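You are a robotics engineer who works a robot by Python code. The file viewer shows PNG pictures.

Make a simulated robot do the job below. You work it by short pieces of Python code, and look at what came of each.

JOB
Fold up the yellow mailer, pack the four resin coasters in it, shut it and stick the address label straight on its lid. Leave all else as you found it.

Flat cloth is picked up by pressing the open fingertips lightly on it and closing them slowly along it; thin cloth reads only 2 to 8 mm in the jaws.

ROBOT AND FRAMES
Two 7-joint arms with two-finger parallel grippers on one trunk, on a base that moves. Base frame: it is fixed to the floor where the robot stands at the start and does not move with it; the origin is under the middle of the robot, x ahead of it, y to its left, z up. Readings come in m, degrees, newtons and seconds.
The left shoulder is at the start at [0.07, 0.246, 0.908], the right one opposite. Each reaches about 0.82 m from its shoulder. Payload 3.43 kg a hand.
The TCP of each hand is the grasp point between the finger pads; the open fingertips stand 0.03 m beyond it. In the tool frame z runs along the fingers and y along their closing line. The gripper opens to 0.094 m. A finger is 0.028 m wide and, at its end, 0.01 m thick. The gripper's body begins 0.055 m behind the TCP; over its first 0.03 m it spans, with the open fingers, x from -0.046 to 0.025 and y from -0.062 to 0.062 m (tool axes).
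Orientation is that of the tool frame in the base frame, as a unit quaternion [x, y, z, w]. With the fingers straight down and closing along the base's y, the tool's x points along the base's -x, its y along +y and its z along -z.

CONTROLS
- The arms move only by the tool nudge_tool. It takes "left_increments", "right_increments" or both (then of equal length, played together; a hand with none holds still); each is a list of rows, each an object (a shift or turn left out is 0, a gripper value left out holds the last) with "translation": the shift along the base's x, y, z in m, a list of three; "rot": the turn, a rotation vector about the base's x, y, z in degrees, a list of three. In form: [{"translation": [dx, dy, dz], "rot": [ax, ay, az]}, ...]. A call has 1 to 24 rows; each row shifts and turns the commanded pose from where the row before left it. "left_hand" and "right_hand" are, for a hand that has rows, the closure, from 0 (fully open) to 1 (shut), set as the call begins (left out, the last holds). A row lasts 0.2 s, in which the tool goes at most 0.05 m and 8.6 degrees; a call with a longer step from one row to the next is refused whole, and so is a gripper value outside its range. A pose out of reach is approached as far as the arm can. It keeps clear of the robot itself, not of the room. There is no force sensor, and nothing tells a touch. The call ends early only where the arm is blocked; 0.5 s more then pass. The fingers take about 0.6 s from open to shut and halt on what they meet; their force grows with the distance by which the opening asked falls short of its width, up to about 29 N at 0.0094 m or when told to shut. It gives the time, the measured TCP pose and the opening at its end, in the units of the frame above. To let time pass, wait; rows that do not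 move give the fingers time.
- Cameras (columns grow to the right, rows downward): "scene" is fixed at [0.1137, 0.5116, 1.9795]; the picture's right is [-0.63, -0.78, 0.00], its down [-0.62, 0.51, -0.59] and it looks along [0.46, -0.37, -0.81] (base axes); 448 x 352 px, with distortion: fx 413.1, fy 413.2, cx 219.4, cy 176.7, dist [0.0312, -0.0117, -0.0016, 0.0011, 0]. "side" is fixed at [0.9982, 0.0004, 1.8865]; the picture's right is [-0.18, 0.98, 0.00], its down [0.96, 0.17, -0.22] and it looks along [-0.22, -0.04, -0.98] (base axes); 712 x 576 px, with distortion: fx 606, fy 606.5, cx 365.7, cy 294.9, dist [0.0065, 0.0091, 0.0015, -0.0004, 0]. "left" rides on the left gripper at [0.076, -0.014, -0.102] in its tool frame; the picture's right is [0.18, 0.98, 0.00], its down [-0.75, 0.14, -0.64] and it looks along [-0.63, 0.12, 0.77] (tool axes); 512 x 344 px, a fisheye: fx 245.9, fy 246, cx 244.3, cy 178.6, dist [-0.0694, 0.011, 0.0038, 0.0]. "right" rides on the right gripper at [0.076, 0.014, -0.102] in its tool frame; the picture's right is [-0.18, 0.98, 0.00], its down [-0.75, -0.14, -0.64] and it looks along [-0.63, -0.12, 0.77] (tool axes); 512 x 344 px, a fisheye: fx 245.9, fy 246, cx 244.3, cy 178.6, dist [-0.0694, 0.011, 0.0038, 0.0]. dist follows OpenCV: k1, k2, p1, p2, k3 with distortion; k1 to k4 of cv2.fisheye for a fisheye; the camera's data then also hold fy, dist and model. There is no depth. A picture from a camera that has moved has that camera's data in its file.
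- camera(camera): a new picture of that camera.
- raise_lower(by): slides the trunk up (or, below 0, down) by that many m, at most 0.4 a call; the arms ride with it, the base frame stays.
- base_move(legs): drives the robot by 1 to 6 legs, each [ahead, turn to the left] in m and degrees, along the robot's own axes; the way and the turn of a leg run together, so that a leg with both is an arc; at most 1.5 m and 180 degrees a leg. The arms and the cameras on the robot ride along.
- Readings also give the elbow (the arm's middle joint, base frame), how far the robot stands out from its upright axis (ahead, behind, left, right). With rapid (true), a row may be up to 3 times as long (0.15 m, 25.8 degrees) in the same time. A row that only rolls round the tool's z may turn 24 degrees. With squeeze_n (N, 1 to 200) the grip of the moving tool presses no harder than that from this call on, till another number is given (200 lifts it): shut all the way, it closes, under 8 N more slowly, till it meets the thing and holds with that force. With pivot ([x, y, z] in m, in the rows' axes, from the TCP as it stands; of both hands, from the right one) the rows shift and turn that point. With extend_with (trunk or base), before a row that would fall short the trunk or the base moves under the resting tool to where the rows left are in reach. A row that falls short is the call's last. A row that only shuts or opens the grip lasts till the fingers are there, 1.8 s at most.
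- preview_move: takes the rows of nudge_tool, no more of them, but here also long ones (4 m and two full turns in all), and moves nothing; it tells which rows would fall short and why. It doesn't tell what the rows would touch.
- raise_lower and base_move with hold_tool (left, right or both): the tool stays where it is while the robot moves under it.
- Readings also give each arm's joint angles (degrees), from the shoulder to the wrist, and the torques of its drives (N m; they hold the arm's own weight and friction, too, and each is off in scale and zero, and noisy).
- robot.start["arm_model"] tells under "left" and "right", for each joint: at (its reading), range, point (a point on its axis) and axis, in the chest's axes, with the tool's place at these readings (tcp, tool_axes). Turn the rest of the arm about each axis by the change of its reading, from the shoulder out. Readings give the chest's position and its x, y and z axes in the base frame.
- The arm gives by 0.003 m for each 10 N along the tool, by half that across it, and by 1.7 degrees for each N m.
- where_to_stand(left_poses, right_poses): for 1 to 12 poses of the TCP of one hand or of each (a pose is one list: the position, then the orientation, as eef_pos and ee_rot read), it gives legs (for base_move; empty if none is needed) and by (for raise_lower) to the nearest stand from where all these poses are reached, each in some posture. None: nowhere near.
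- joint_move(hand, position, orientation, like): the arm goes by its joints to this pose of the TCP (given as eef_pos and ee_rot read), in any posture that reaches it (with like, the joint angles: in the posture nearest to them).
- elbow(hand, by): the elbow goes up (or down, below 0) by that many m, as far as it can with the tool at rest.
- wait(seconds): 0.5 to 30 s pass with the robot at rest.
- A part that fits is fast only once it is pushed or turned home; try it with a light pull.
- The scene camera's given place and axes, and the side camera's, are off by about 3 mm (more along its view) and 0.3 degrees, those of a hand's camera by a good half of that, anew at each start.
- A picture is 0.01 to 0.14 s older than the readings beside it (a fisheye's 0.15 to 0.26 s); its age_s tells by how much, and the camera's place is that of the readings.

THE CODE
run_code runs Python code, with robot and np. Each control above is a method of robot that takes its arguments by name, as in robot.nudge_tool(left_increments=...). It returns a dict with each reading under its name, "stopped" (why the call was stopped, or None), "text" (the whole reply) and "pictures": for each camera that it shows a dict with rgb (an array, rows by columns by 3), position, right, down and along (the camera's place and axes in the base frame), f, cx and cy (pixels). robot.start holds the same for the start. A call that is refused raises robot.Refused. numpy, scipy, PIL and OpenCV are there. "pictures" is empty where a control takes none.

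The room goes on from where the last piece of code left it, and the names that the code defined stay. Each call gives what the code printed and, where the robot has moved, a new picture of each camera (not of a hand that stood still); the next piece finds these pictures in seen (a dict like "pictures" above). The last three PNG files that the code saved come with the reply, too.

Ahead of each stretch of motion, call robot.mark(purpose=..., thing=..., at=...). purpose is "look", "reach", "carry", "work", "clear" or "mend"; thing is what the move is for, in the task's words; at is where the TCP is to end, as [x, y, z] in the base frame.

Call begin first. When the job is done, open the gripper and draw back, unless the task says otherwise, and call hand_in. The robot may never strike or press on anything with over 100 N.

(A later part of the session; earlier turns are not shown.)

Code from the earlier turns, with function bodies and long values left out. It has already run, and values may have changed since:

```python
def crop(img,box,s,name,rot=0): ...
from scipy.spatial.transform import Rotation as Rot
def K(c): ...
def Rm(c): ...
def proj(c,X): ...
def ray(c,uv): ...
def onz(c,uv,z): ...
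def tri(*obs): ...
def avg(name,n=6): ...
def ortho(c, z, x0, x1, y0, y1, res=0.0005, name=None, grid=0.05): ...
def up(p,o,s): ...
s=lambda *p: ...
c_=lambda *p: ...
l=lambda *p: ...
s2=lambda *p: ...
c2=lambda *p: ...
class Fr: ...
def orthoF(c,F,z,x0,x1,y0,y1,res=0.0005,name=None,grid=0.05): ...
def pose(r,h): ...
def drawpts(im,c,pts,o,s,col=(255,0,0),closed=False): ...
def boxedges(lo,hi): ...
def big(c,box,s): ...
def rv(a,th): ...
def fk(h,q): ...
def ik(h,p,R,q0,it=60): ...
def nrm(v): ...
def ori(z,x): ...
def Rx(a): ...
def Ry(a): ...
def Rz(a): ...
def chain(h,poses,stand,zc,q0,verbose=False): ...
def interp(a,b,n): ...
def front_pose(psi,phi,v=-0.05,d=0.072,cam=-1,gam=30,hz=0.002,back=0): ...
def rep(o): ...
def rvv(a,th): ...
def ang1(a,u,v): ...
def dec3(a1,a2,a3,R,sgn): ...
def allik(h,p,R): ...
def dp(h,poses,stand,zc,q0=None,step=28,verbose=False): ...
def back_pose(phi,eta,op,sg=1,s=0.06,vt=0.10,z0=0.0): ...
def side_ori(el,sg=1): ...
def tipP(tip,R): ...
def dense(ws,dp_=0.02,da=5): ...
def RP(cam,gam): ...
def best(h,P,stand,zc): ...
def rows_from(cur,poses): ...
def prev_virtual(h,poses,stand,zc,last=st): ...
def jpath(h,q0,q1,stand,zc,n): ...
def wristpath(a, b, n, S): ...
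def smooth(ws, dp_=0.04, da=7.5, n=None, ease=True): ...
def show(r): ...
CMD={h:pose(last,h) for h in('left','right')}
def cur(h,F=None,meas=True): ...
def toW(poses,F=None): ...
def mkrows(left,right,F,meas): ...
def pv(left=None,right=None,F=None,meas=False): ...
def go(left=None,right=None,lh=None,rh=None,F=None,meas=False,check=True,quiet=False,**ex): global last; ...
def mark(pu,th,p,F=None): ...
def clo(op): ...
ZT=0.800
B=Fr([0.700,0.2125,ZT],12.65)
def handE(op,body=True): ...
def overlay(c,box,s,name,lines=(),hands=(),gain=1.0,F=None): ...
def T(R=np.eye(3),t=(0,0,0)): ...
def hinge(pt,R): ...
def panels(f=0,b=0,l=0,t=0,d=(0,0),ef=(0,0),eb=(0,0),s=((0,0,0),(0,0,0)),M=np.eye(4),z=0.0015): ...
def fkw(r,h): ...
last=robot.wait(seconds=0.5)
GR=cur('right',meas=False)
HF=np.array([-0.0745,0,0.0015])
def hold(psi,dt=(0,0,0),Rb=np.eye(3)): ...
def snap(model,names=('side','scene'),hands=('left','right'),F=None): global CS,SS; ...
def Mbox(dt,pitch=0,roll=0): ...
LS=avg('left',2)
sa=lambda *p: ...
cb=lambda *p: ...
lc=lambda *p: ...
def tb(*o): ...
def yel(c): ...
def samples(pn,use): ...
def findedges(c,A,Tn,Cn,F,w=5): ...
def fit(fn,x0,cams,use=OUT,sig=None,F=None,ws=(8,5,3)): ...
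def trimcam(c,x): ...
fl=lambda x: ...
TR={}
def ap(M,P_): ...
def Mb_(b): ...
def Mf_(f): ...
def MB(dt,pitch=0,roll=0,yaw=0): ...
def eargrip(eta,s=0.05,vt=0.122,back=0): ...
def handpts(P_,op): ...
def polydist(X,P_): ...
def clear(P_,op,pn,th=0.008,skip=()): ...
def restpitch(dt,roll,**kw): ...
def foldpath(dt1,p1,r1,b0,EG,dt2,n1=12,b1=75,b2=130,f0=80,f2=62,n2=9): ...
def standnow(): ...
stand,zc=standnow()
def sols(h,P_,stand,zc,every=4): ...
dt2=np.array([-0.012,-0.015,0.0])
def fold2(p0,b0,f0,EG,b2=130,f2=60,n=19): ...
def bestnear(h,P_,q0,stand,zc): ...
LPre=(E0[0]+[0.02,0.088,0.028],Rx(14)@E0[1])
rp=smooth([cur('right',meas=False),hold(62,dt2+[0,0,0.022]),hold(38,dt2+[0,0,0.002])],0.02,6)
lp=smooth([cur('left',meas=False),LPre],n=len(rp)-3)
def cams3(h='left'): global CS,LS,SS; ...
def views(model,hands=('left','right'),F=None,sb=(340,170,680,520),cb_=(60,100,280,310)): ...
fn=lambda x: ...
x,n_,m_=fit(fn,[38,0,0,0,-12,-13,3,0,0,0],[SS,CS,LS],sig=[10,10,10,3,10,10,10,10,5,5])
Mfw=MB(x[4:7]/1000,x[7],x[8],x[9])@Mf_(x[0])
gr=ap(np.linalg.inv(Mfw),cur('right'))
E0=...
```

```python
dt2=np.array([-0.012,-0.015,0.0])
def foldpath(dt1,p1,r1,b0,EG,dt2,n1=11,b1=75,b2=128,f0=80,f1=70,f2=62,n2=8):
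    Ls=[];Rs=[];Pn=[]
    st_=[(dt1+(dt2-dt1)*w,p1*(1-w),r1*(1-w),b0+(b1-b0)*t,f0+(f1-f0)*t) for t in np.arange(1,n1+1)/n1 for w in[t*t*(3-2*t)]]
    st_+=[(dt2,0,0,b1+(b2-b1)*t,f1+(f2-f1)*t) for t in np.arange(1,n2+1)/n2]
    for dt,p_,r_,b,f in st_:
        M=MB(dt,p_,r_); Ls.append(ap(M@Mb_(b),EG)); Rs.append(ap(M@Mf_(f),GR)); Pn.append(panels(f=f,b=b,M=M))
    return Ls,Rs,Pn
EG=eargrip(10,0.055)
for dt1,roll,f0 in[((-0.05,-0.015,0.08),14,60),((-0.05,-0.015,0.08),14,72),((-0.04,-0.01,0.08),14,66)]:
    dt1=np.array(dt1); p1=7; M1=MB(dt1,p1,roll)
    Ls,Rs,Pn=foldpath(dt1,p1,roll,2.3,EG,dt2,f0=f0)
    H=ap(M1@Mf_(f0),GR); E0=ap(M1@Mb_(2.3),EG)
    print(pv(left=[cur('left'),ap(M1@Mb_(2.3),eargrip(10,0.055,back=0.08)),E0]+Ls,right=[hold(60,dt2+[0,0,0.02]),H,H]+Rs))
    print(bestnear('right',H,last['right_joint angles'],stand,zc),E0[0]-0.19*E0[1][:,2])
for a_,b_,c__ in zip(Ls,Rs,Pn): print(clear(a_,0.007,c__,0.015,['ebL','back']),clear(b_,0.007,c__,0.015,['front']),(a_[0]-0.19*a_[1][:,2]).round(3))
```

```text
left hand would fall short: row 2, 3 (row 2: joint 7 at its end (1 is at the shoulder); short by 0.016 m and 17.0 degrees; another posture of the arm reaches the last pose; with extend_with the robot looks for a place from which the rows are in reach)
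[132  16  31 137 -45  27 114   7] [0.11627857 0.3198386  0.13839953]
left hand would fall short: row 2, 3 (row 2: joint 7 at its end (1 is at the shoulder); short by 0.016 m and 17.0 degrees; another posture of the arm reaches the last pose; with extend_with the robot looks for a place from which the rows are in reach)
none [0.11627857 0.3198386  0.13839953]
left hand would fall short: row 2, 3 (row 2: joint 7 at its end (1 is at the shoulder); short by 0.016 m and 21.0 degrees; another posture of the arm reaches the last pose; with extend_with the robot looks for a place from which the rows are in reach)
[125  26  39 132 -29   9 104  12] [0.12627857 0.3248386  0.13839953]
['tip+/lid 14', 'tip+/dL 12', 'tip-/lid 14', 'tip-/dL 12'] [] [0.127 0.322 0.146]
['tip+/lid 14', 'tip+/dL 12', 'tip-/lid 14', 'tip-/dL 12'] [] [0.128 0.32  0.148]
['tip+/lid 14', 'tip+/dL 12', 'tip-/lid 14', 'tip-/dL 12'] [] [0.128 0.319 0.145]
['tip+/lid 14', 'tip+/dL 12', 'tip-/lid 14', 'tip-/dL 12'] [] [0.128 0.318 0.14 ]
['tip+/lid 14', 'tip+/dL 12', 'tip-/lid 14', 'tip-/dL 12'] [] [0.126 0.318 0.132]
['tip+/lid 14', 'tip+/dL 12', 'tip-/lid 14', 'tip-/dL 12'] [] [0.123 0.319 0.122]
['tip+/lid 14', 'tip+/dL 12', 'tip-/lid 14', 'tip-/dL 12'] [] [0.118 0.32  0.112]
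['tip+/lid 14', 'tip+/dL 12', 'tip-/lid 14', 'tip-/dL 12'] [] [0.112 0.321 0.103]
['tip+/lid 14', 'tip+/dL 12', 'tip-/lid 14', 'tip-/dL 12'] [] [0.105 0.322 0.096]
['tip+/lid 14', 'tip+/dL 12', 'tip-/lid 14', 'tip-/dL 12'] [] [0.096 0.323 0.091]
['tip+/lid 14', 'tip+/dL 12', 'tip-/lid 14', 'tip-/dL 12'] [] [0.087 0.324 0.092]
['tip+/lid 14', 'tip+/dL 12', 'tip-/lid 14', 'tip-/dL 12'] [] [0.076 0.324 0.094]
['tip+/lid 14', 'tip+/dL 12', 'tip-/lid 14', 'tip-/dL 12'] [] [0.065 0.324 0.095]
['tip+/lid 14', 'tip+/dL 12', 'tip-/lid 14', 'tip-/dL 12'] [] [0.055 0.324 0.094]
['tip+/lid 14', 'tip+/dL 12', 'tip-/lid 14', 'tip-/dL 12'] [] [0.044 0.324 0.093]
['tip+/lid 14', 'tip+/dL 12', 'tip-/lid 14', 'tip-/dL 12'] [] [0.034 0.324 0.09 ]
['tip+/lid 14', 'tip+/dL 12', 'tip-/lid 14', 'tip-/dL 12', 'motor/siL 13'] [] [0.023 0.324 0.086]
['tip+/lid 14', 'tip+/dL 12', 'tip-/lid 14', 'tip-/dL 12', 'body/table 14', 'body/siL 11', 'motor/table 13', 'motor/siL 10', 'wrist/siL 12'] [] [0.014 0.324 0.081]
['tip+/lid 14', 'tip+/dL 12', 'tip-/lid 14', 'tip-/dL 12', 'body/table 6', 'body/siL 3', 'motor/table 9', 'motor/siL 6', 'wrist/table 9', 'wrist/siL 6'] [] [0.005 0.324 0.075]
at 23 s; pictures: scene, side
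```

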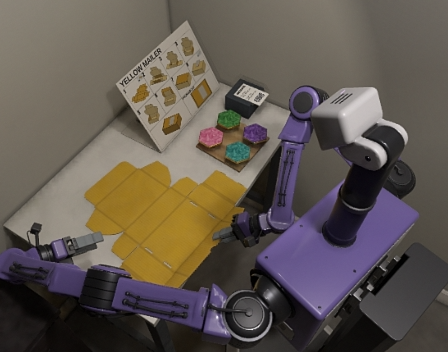

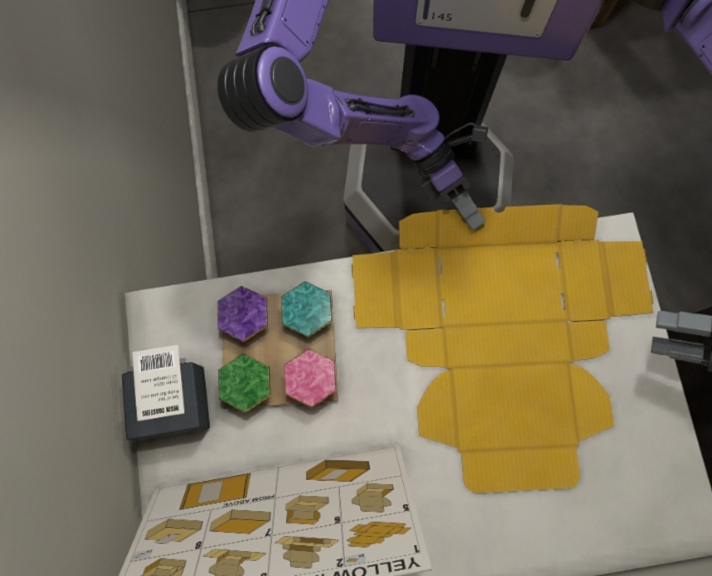

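```python
dt1=np.array([-0.04,-0.012,0.078]); roll=13; psi1=72
H=hold(psi1,dt1,Rx(roll)); EG=eargrip(16,0.052)
Ls,Rs,Pn=foldpath(dt1,16,roll,36,EG,dt2,f0=psi1-16,n1=8,b1=80,f1=62,f2=62,n2=7)
E0=ap(MB(dt1,16,roll)@Mb_(36),EG); print(E0[0],cur('left')[0])
t=pv(left=[cur('left'),cur('left'),E0]+Ls,right=[hold(55,(dt1+dt2)/2,Rx(5)),H,H]+Rs); print(t)
for a_,b_,c__ in list(zip(Ls,Rs,Pn))[-3:]: print(clear(a_,0.007,c__,0.015,['ebL','back','lid','dL']),clear(b_,0.007,c__,0.015,['front']))
if 'every row' in t:
    mark('carry','yellow mailer',H[0])
    go(right=smooth([cur('right',meas=False),hold(55,(dt1+dt2)/2+[0,0,0.004],Rx(5)),H],0.02,6))
    cams3()
    fn=lambda x:panels(f=x[0],b=x[1],l=x[2],t=x[3],M=MB(x[4:7]/1000,x[7],x[8],x[9]),s=((x[10],0,0),(x[11],0,0)))
    x,n_,m_=fit(fn,[63,2,3,0,-41,-9,81,9,13,0,0,2],[SS,CS,LS],sig=[10,10,10,3,10,10,10,10,5,5,5,5],ws=(12,8,5,3)); print(x.round(1),n_,m_)
    views(fn(x).values())
```

```text
[0.08536244 0.13957365 0.09349873] [0.11181112 0.22282274 0.1354    ]
every row is in reach
[] []
[] []
['body/table 11', 'body/siL 8', 'motor/table 15', 'motor/siL 12'] []
t 24.9 stopped None
left box [0.1116 0.2229 0.1355] z [-0.28 -0.89 -0.37] x [ 0.85 -0.4   0.34] open 0.0599 [96.8, 37.2, 16.7, 39.1, 77.0, -128.4, 163.8]
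right box [-0.1384 -0.0756  0.1323] z [ 0.27  0.71 -0.65] x [-0.17  0.7   0.69] open 0.007 [120.9, 29.0, 42.8, 132.4, 8.4, 11.1, 61.9]
base [0.2269, 0.0561, 3.6] chest z 1.1537
 err right [-2.   3.8  1.7] [-0.  -0.4 -0.2]
[ 61.7   3.9  -2.6   0.7 -38.3  -8.2  79.    9.   12.8  -0.2   1.4   1.7] [166, 128, 81] 0.346725425806073
at 25 s; pictures: scene, right, side, a.png, b.png, c.png
```

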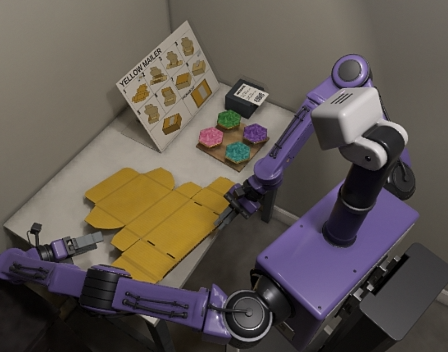

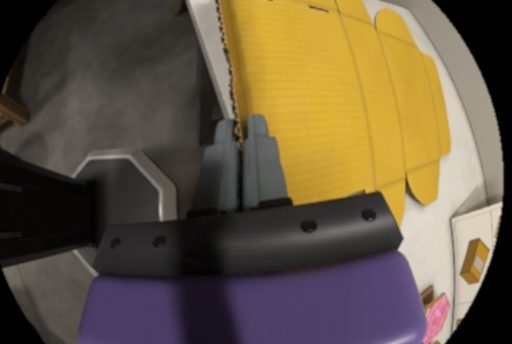

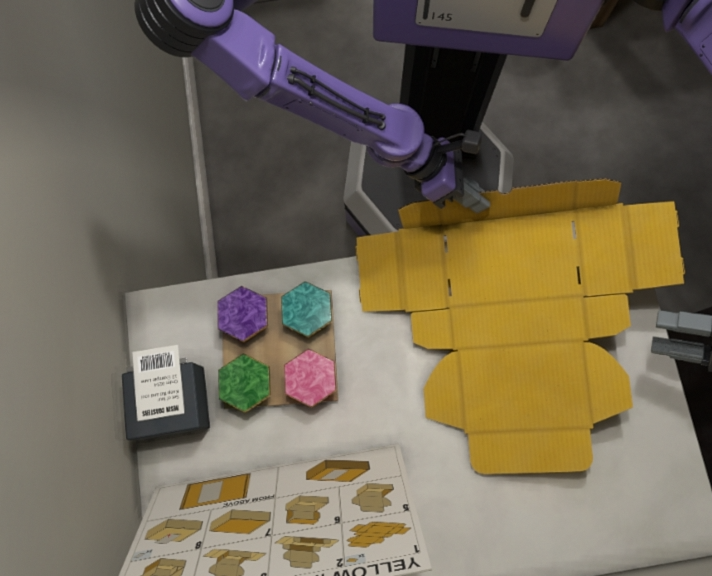

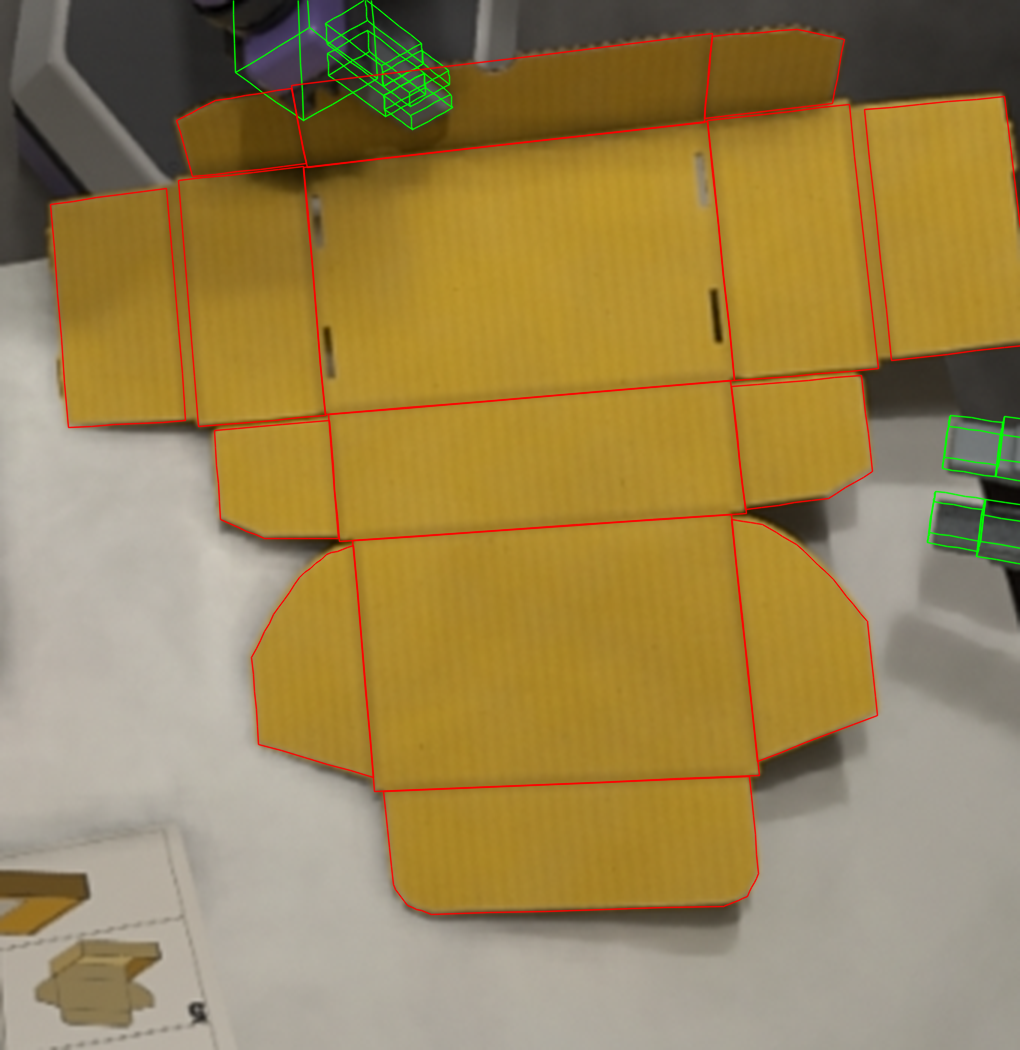

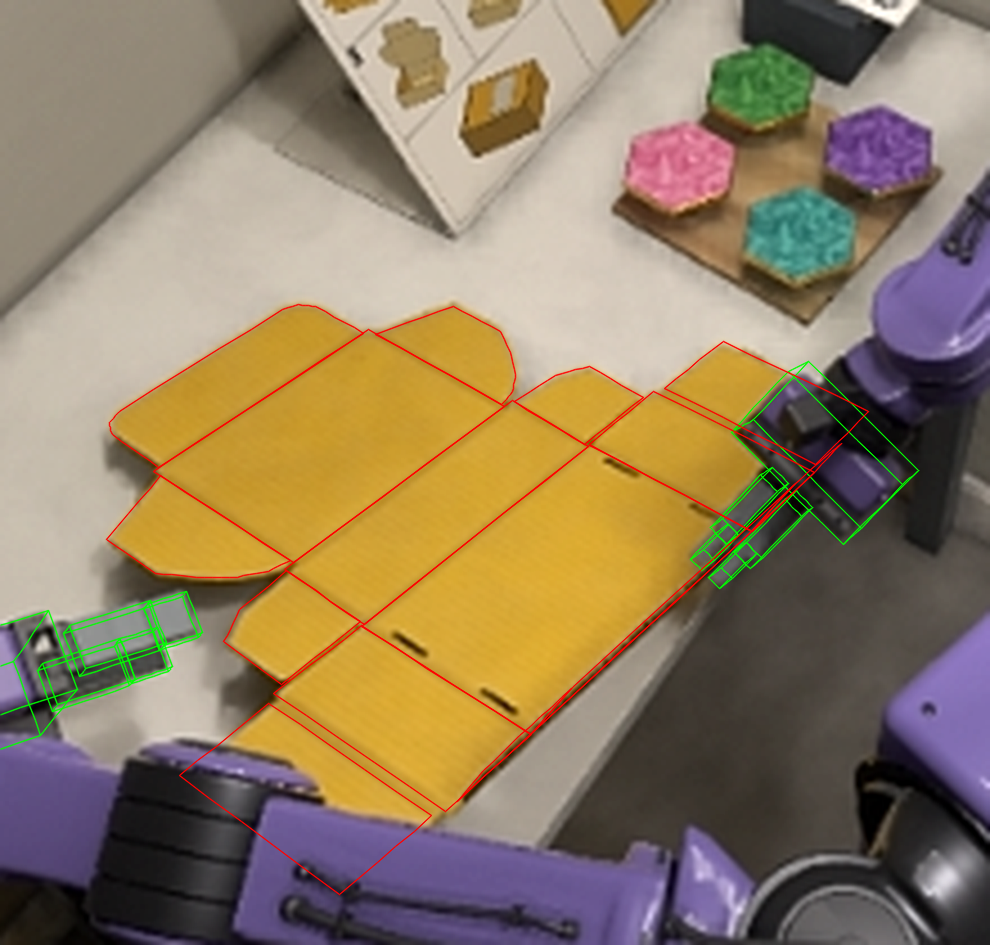

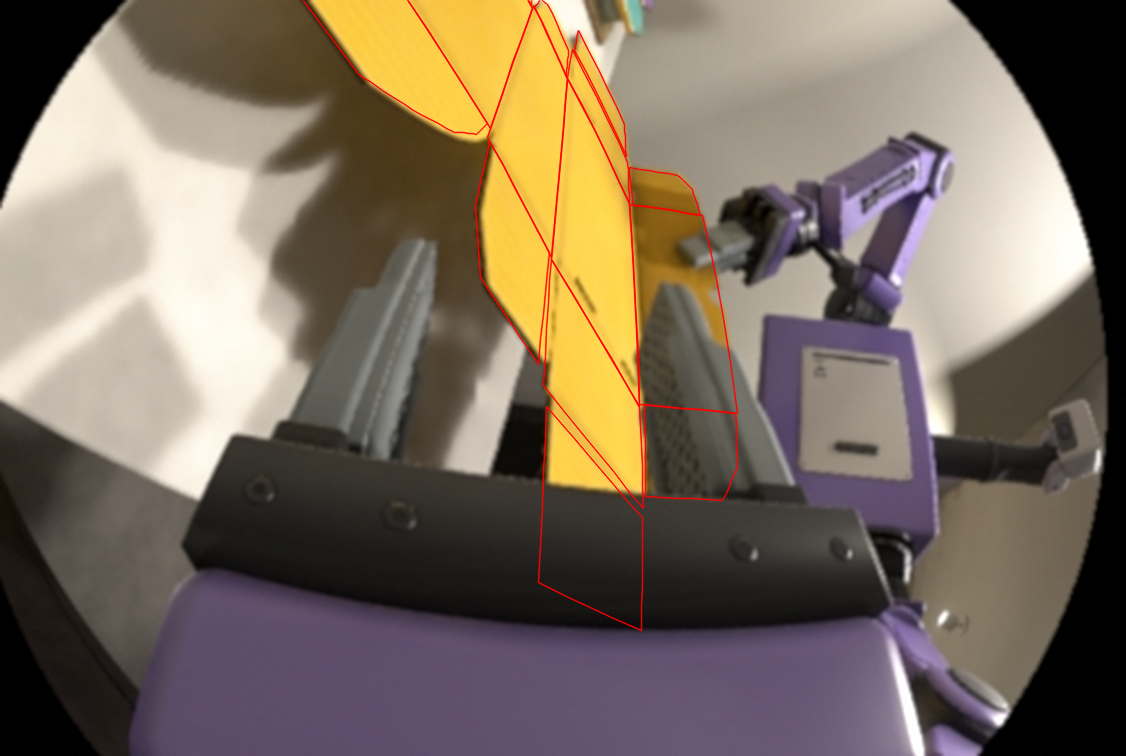

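```python
CMD['right']=(CMD['right'][0]+B.d([-0.0012,0.003,0.0016]),CMD['right'][1]); CMD['left']=(CMD['left'][0]+B.d([-0.0007,-0.0002,0.0003]),CMD['left'][1])
dt1=np.array([-0.0392,-0.0085,0.0793]); roll=12.9; dt2=np.array([-0.012,-0.012,0.0015])
E0=ap(MB(dt1,16,roll)@Mb_(36),EG)
lp=smooth([cur('left',meas=False),(E0[0]+[0.012,0.045,0.016],interp(cur('left',meas=False),E0,2)[0][1]),E0],0.022,5)
for P_ in lp: print(clear(P_,0.06,fn(x),0.015))
```

```text
[]
[]
['tip-/ebL 14']
['tip-/ebL 14']
['tip-/ebL 14', 'fin-/ebL 14']
['tip-/ebL 13', 'fin-/ebL 13']
at 25 s; pictures: none, as the robot has not moved
```

```python
mark('reach','back wall of the yellow mailer',E0[0])
go(left=lp,quiet=True)
go(left=[E0]*3,lh=1)
cams3()
x,n_,m_=fit(fn,[56,36,-5,0,-39,-8.5,79,16,13,0,0,10],[SS,CS,LS],sig=[10,10,10,3,10,10,10,10,5,5,5,15],ws=(12,8,5,3)); print(x.round(1),n_,m_)
views(fn(x).values())
```

```text
t 27.7 stopped None
left box [0.0853 0.1413 0.0959] z [-0.26 -0.92 -0.3 ] x [ 0.91 -0.34  0.24] open 0.0071 [100.4, 31.6, 10.8, 57.1, 76.6, -110.1, 152.2]
right box [-0.1367 -0.0757  0.1291] z [ 0.26  0.71 -0.66] x [-0.17  0.71  0.69] open 0.007 [120.6, 28.5, 42.8, 132.1, 8.3, 11.5, 61.9]
base [0.227, 0.0561, 3.6] chest z 1.1552
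 err left [-0.8 -1.8  1.4] [-0.2  1.   0.3]
[ 59.5  30.3  -3.9  -1.6 -38.7  -8.4  75.2  11.7  11.6  -0.    4.    2.8] [143, 118, 64] 0.32248165504004583
at 28 s; pictures: scene, left, side, a.png, b.png, c.png
```

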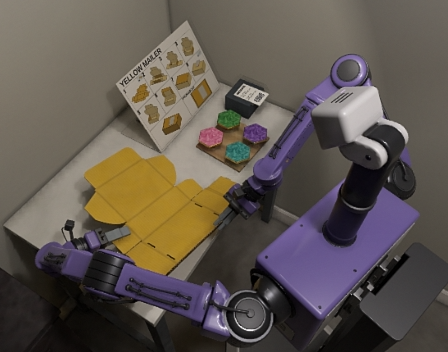

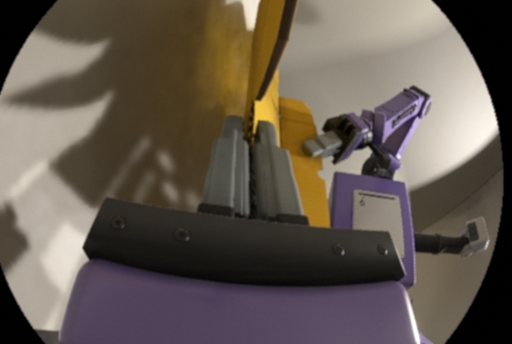

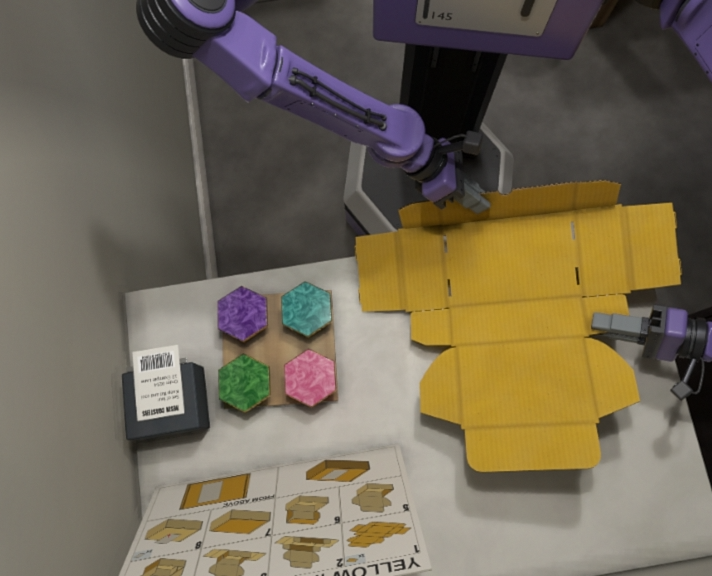

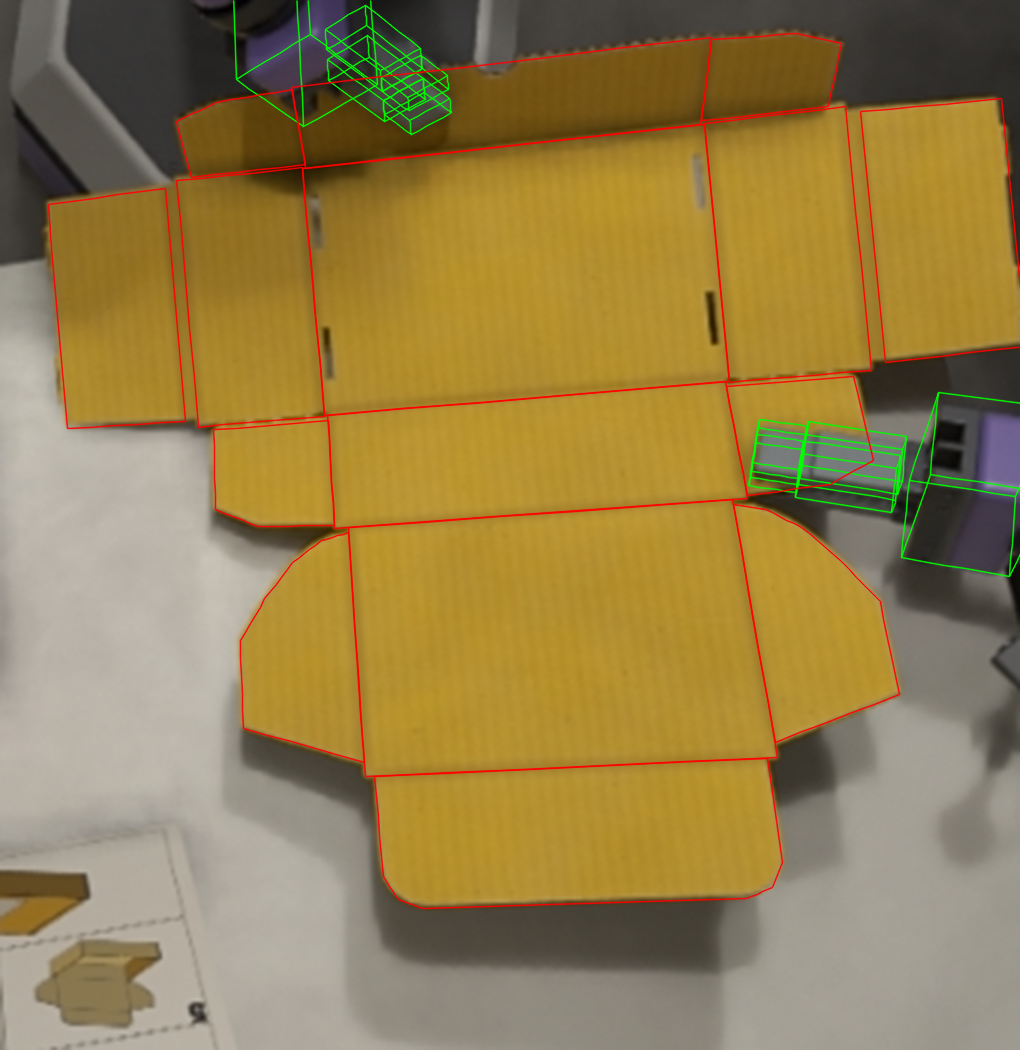

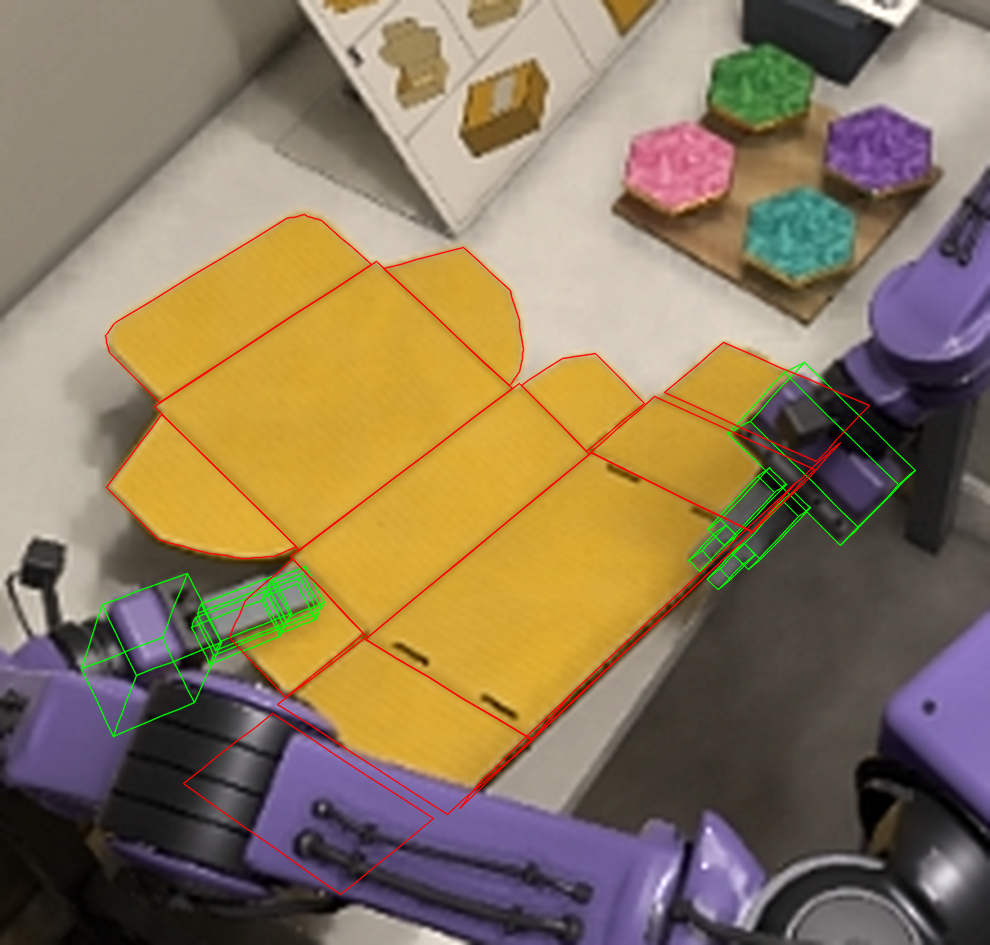

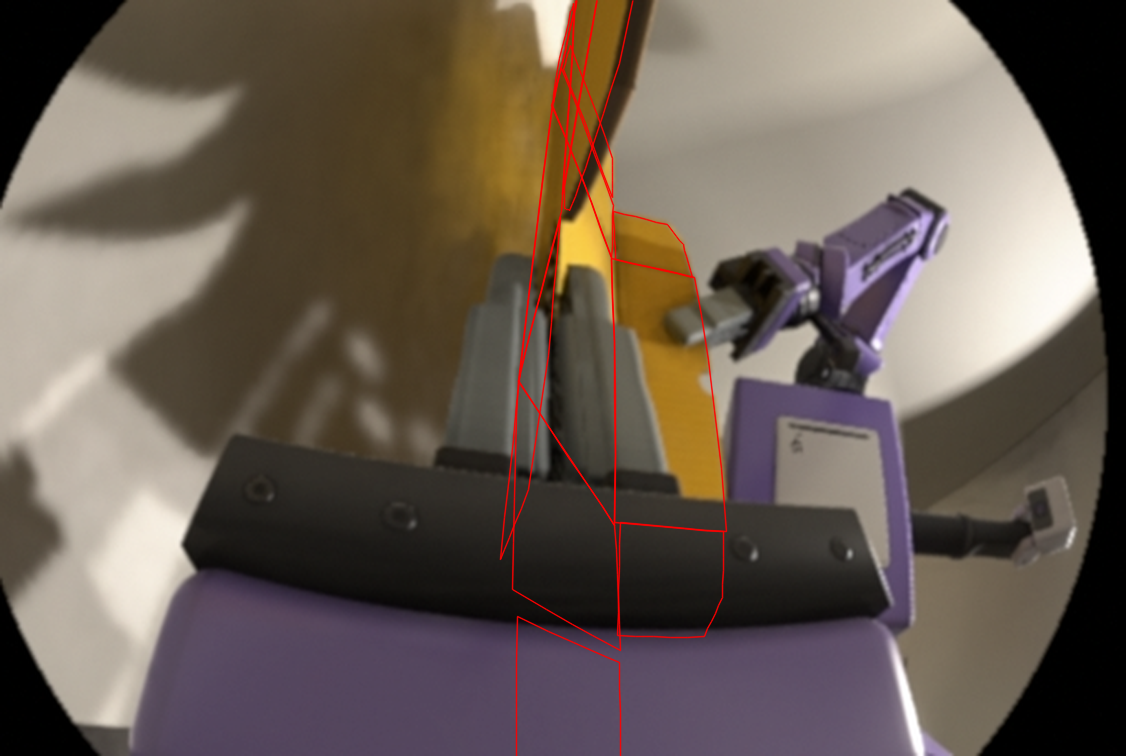

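```python
fn=lambda x:panels(f=x[0],b=x[1],l=x[2],t=x[3],M=MB(x[4:7]/1000,x[7],x[8],x[9]),s=((x[10],0,0),(x[11],0,0)),eb=(x[12],0))
x,n_,m_=fit(fn,np.r_[x,0],[SS,CS],sig=[10,10,10,3,10,10,10,10,5,5,5,15,10],ws=(4,3)); print(x.round(1),n_,m_)
Mx=MB(x[4:7]/1000,x[7],x[8],x[9])
def rep_grip(M,h,ref):
    gr=ap(np.linalg.inv(M),cur(h)); print(h,gr[0].round(4),ref[0].round(4),np.degrees(Rot.from_matrix(gr[1]@ref[1].T).as_rotvec()).round(1)); return gr
g_r=rep_grip(Mx@Mf_(x[0]),'right',GR); g_l=rep_grip(Mx@Mb_(x[1]),'left',EG)
print(last['left_joint torques'],last['right_joint torques']); print(cur('right')[0]-cur('right',meas=False)[0],E0[0],cur('left',meas=False)[0])
```

```text
[ 62.2  23.3   5.2  -4.1 -39.9  -9.9  79.1  11.6  11.5   0.1   4.    1.1
  -3.7] [151, 122] 0.3141206627540348
right [-0.139  -0.0547 -0.0033] [-0.143  -0.0542  0.0007] [ 0.3 -2.   1. ]
left [0.1306 0.1508 0.0052] [0.1348 0.1508 0.0015] [ 1.1 -7.3 -0.4]
[17.59, 0.88, 0.41, -2.75, 0.52, -0.15, -0.29] [11.19, 1.0, 5.86, -1.03, -0.28, -0.47, 0.23]
[ 0.00094428  0.00070765 -0.00308324] [0.08616244 0.14309785 0.09453416] [0.08616244 0.14309785 0.09453416]
at 28 s; pictures: none, as the robot has not moved
```

```python
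def PT(P_): return T(P_[1],P_[0])
Mfw=PT(cur('right'))@np.linalg.inv(PT(GR))
for f in np.arange(54,63,1.0):
    M=Mfw@np.linalg.inv(Mf_(f)); L=ap(np.linalg.inv(M),cur('left')); n=L[1][:,1]*np.sign(L[1][2,1]); b=np.degrees(np.arctan2(-n[0],n[2]))
    gl=ap(np.linalg.inv(M@Mb_(b)),cur('left')); print(f,round(b,1),gl[0].round(4),np.degrees(Rot.from_matrix(gl[1]@EG[1].T).as_rotvec()).round(1))
print(ap(Mfw,(HF,np.eye(3)))[0]-HF)
```

```text
54.0 36.8 [0.1401 0.1498 0.0117] [ 0.1  0.  -0.2]
55.0 35.8 [0.1385 0.1498 0.0096] [ 0.1  0.  -0.2]
56.0 34.8 [0.137  0.1498 0.0075] [ 0.1  0.  -0.2]
57.0 33.8 [0.1355 0.1498 0.0053] [ 0.1  0.  -0.2]
58.0 32.8 [0.1341 0.1498 0.0032] [ 0.1  0.  -0.2]
59.0 31.8 [0.1327 0.1498 0.001 ] [ 0.1  0.  -0.2]
60.0 30.8 [ 0.1314  0.1498 -0.0012] [ 0.1  0.  -0.2]
61.0 29.8 [ 0.1301  0.1498 -0.0035] [ 0.1  0.  -0.2]
62.0 28.8 [ 0.1288  0.1498 -0.0058] [ 0.1  0.  -0.2]
[-0.04025792 -0.00862471  0.07608017]
at 28 s; pictures: none, as the robot has not moved
```

```python
EG2=(np.array([0.1332,0.1502,0.0015]),EG[1])
Ls,Rs,Pn=foldpath(np.array([-0.040,-0.0086,0.078]),13.2,12.9,32,EG2,dt2,f0=58.8,n1=11,b1=85,f1=62,f2=62,n2=7,b2=128)
mark('work','back wall of the yellow mailer',Ls[-1][0])
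go(left=Ls[:11],right=Rs[:11])
cams3()
fn=lambda x:panels(f=x[0],b=x[1],l=x[2],t=x[3],M=MB(x[4:7]/1000,x[7],x[8],x[9]))
x,n_,m_=fit(fn,[62,85,0,0,-12,-12,1.5,0,0,0],[SS,CS,LS],sig=[10,10,10,3,10,10,3,3,2,5],ws=(12,8,5,3)); print(x.round(1),n_,m_)
views(fn(x).values())
```

```text
t 30.5 stopped None
left box [0.0677 0.1366 0.0604] z [-0.03 -0.96 -0.28] x [ 0.09 -0.28  0.96] open 0.0067 [104.3, 37.9, 9.8, 73.7, 74.4, -89.2, 66.6]
right box [-0.1196 -0.0687  0.0634] z [ 0.39  0.55 -0.74] x [-0.26  0.83  0.49] open 0.007 [115.3, 14.2, 40.6, 126.6, 2.3, 30.0, 54.5]
base [0.2269, 0.0561, 3.6] chest z 1.1512
 err left [ 0.  -1.6 -1.1] [ 0.3  0.5 -0.2]
 err right [-0.3 -2.5  0.3] [ 0.4 -0.1  0.4]
[ 63.4  85.   -3.2   2.8 -12.1 -13.2   1.7  -0.6  -0.6   0.1] [86, 138, 75] 0.30150501194002616
at 30 s; pictures: scene, right, left, side, a.png, b.png, c.png
```

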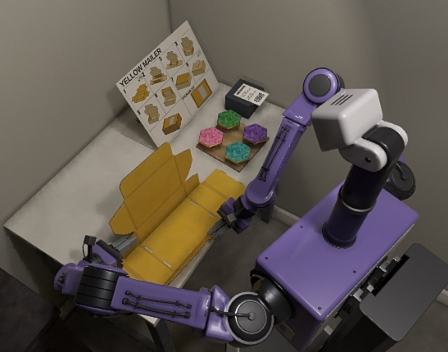

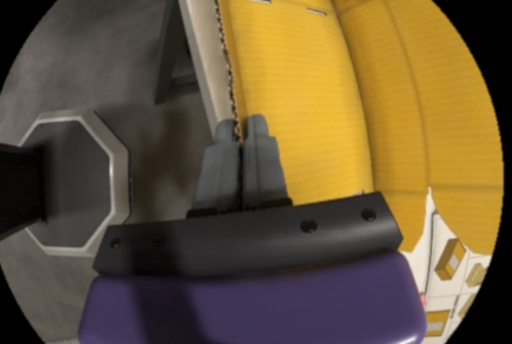

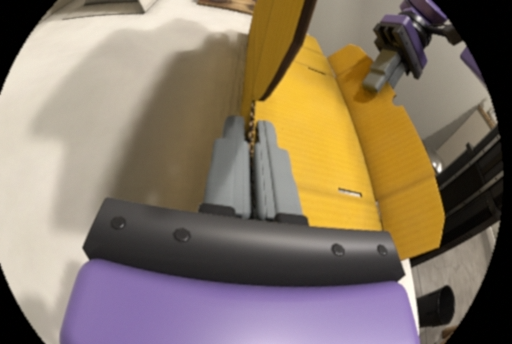

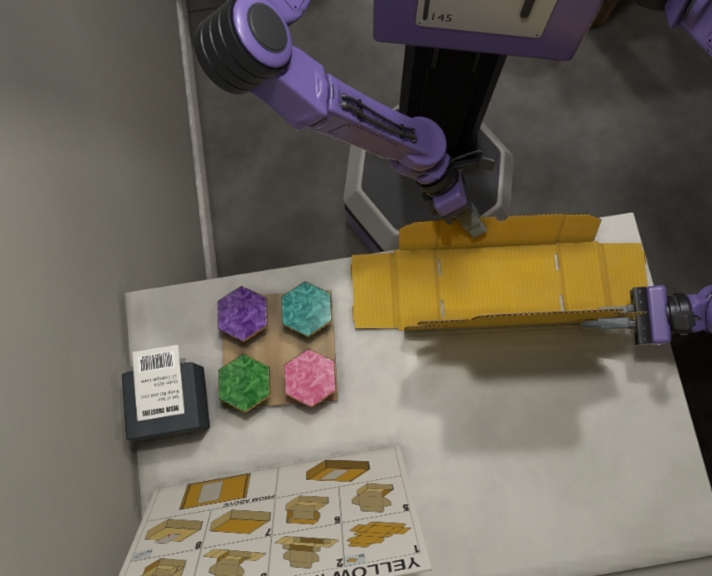

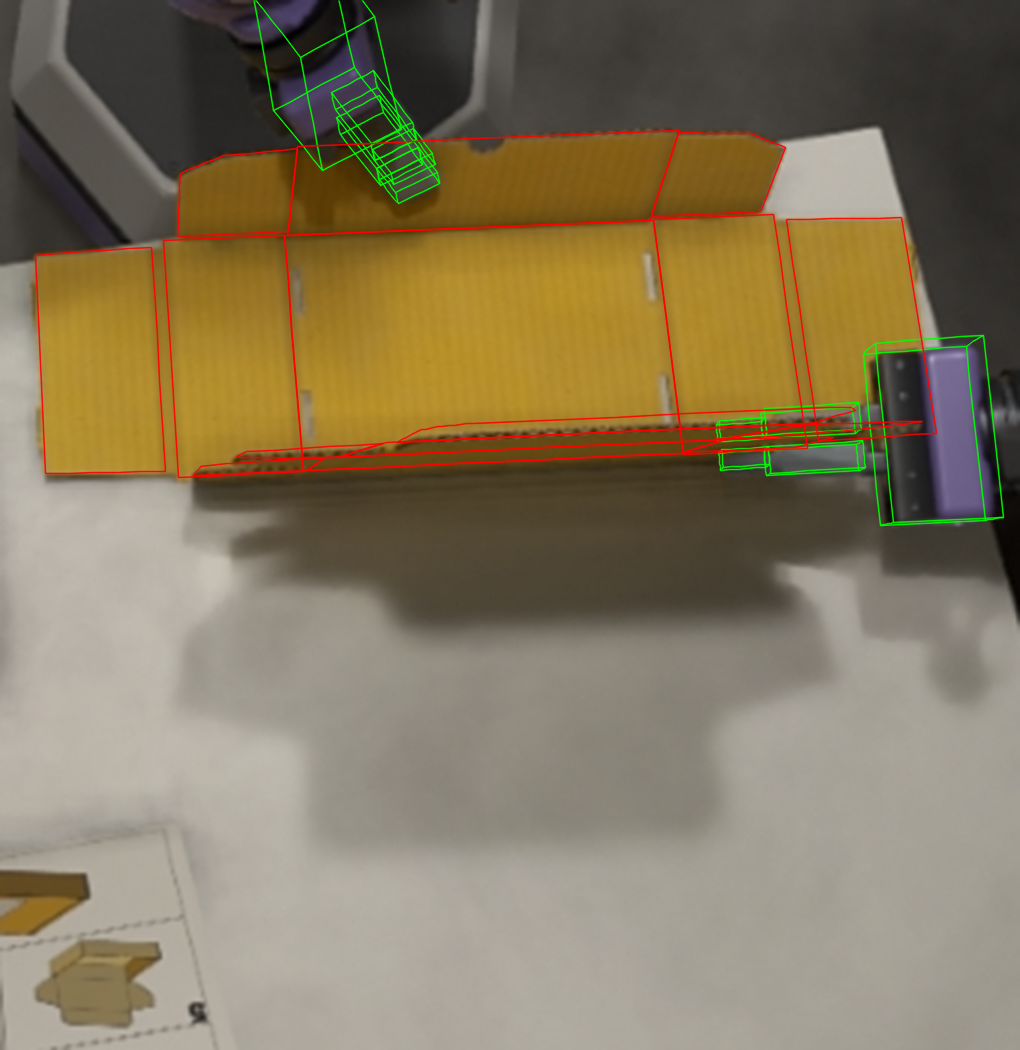

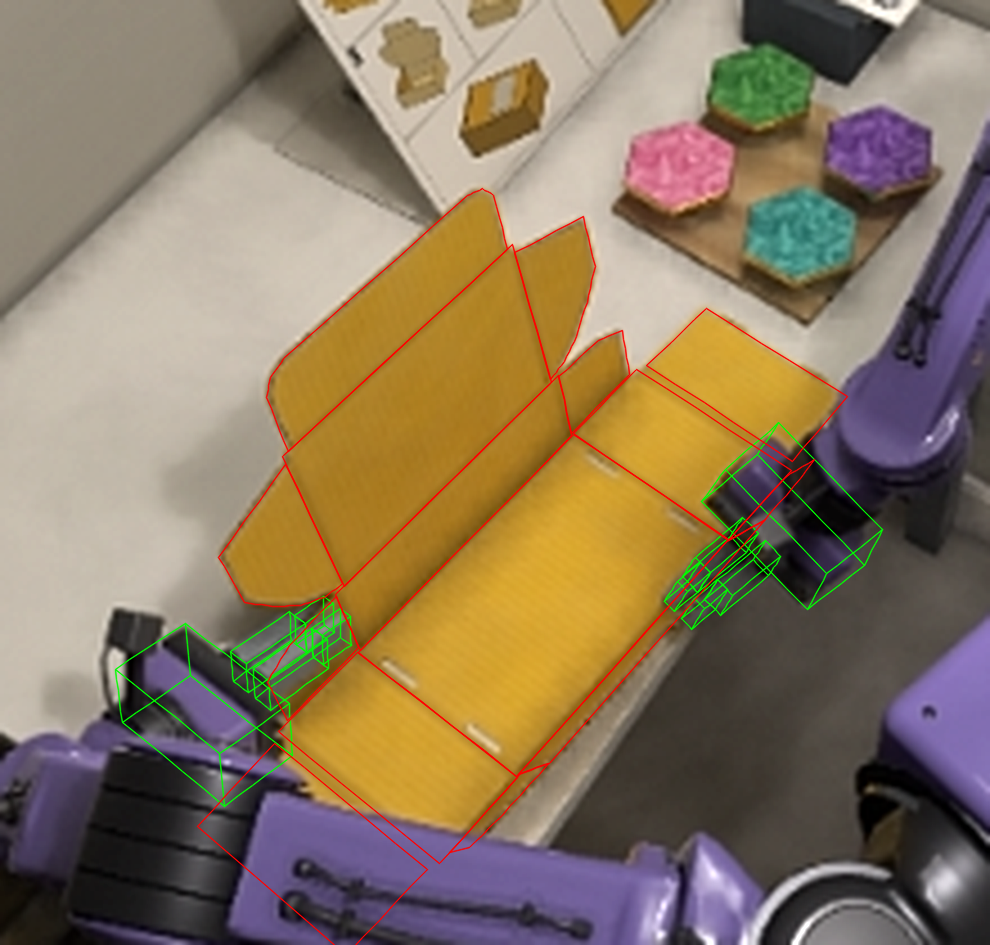

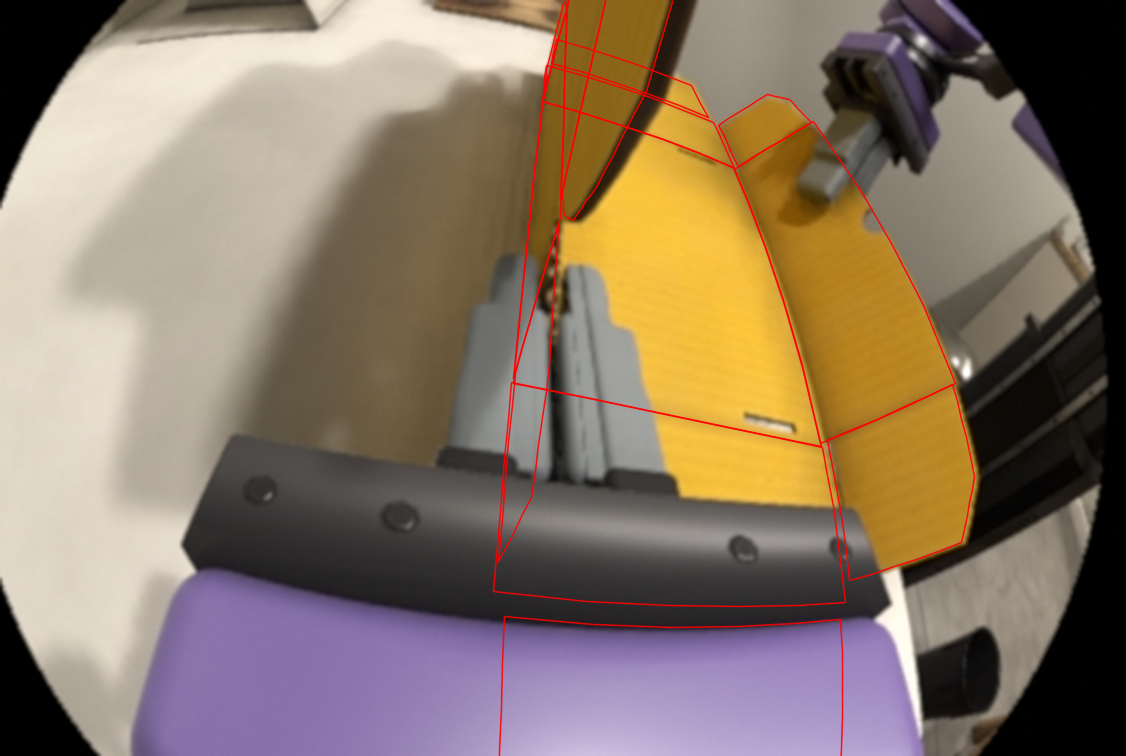

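```python
M2=MB(dt2)
def LB(b): return ap(M2@Mb_(b),EG2)
go(left=[LB(b) for b in(90,97,104,111,118,124,128,128,122,114)],quiet=True)
go(left=[LB(b) for b in(106,99,94,92)],lh=clo(0.05))
cams3()
x,n_,m_=fit(fn,[62,92,0,0,-12,-12,1.5,0,0,0],[SS,CS,LS],sig=[10,20,10,3,10,10,3,3,2,5],ws=(16,12,8,5,3)); print(x.round(1),n_,m_)
views(fn(x).values())
```

```text
t 34.3 stopped None
left box [0.0616 0.1383 0.061 ] z [ 0.   -0.96 -0.28] x [-0.03 -0.28  0.96] open 0.05 [105.7, 39.8, 9.6, 77.2, 73.7, -86.0, 56.1]
right box [-0.1202 -0.0687  0.0637] z [ 0.4   0.55 -0.74] x [-0.26  0.84  0.48] open 0.007 [114.9, 13.7, 40.5, 126.3, 2.3, 30.6, 54.4]
base [0.2269, 0.0561, 3.6] chest z 1.1543
 err left [ 1.1  0.1 -0.7] [-0.   0.1 -0.3]
[ 62.1  72.8  23.3  -1.7 -10.7 -13.3   3.   -0.8  -0.2  -0.4] [106, 82, 72] 0.5196518526162799
at 34 s; pictures: scene, left, side, a.png, b.png, c.png
```

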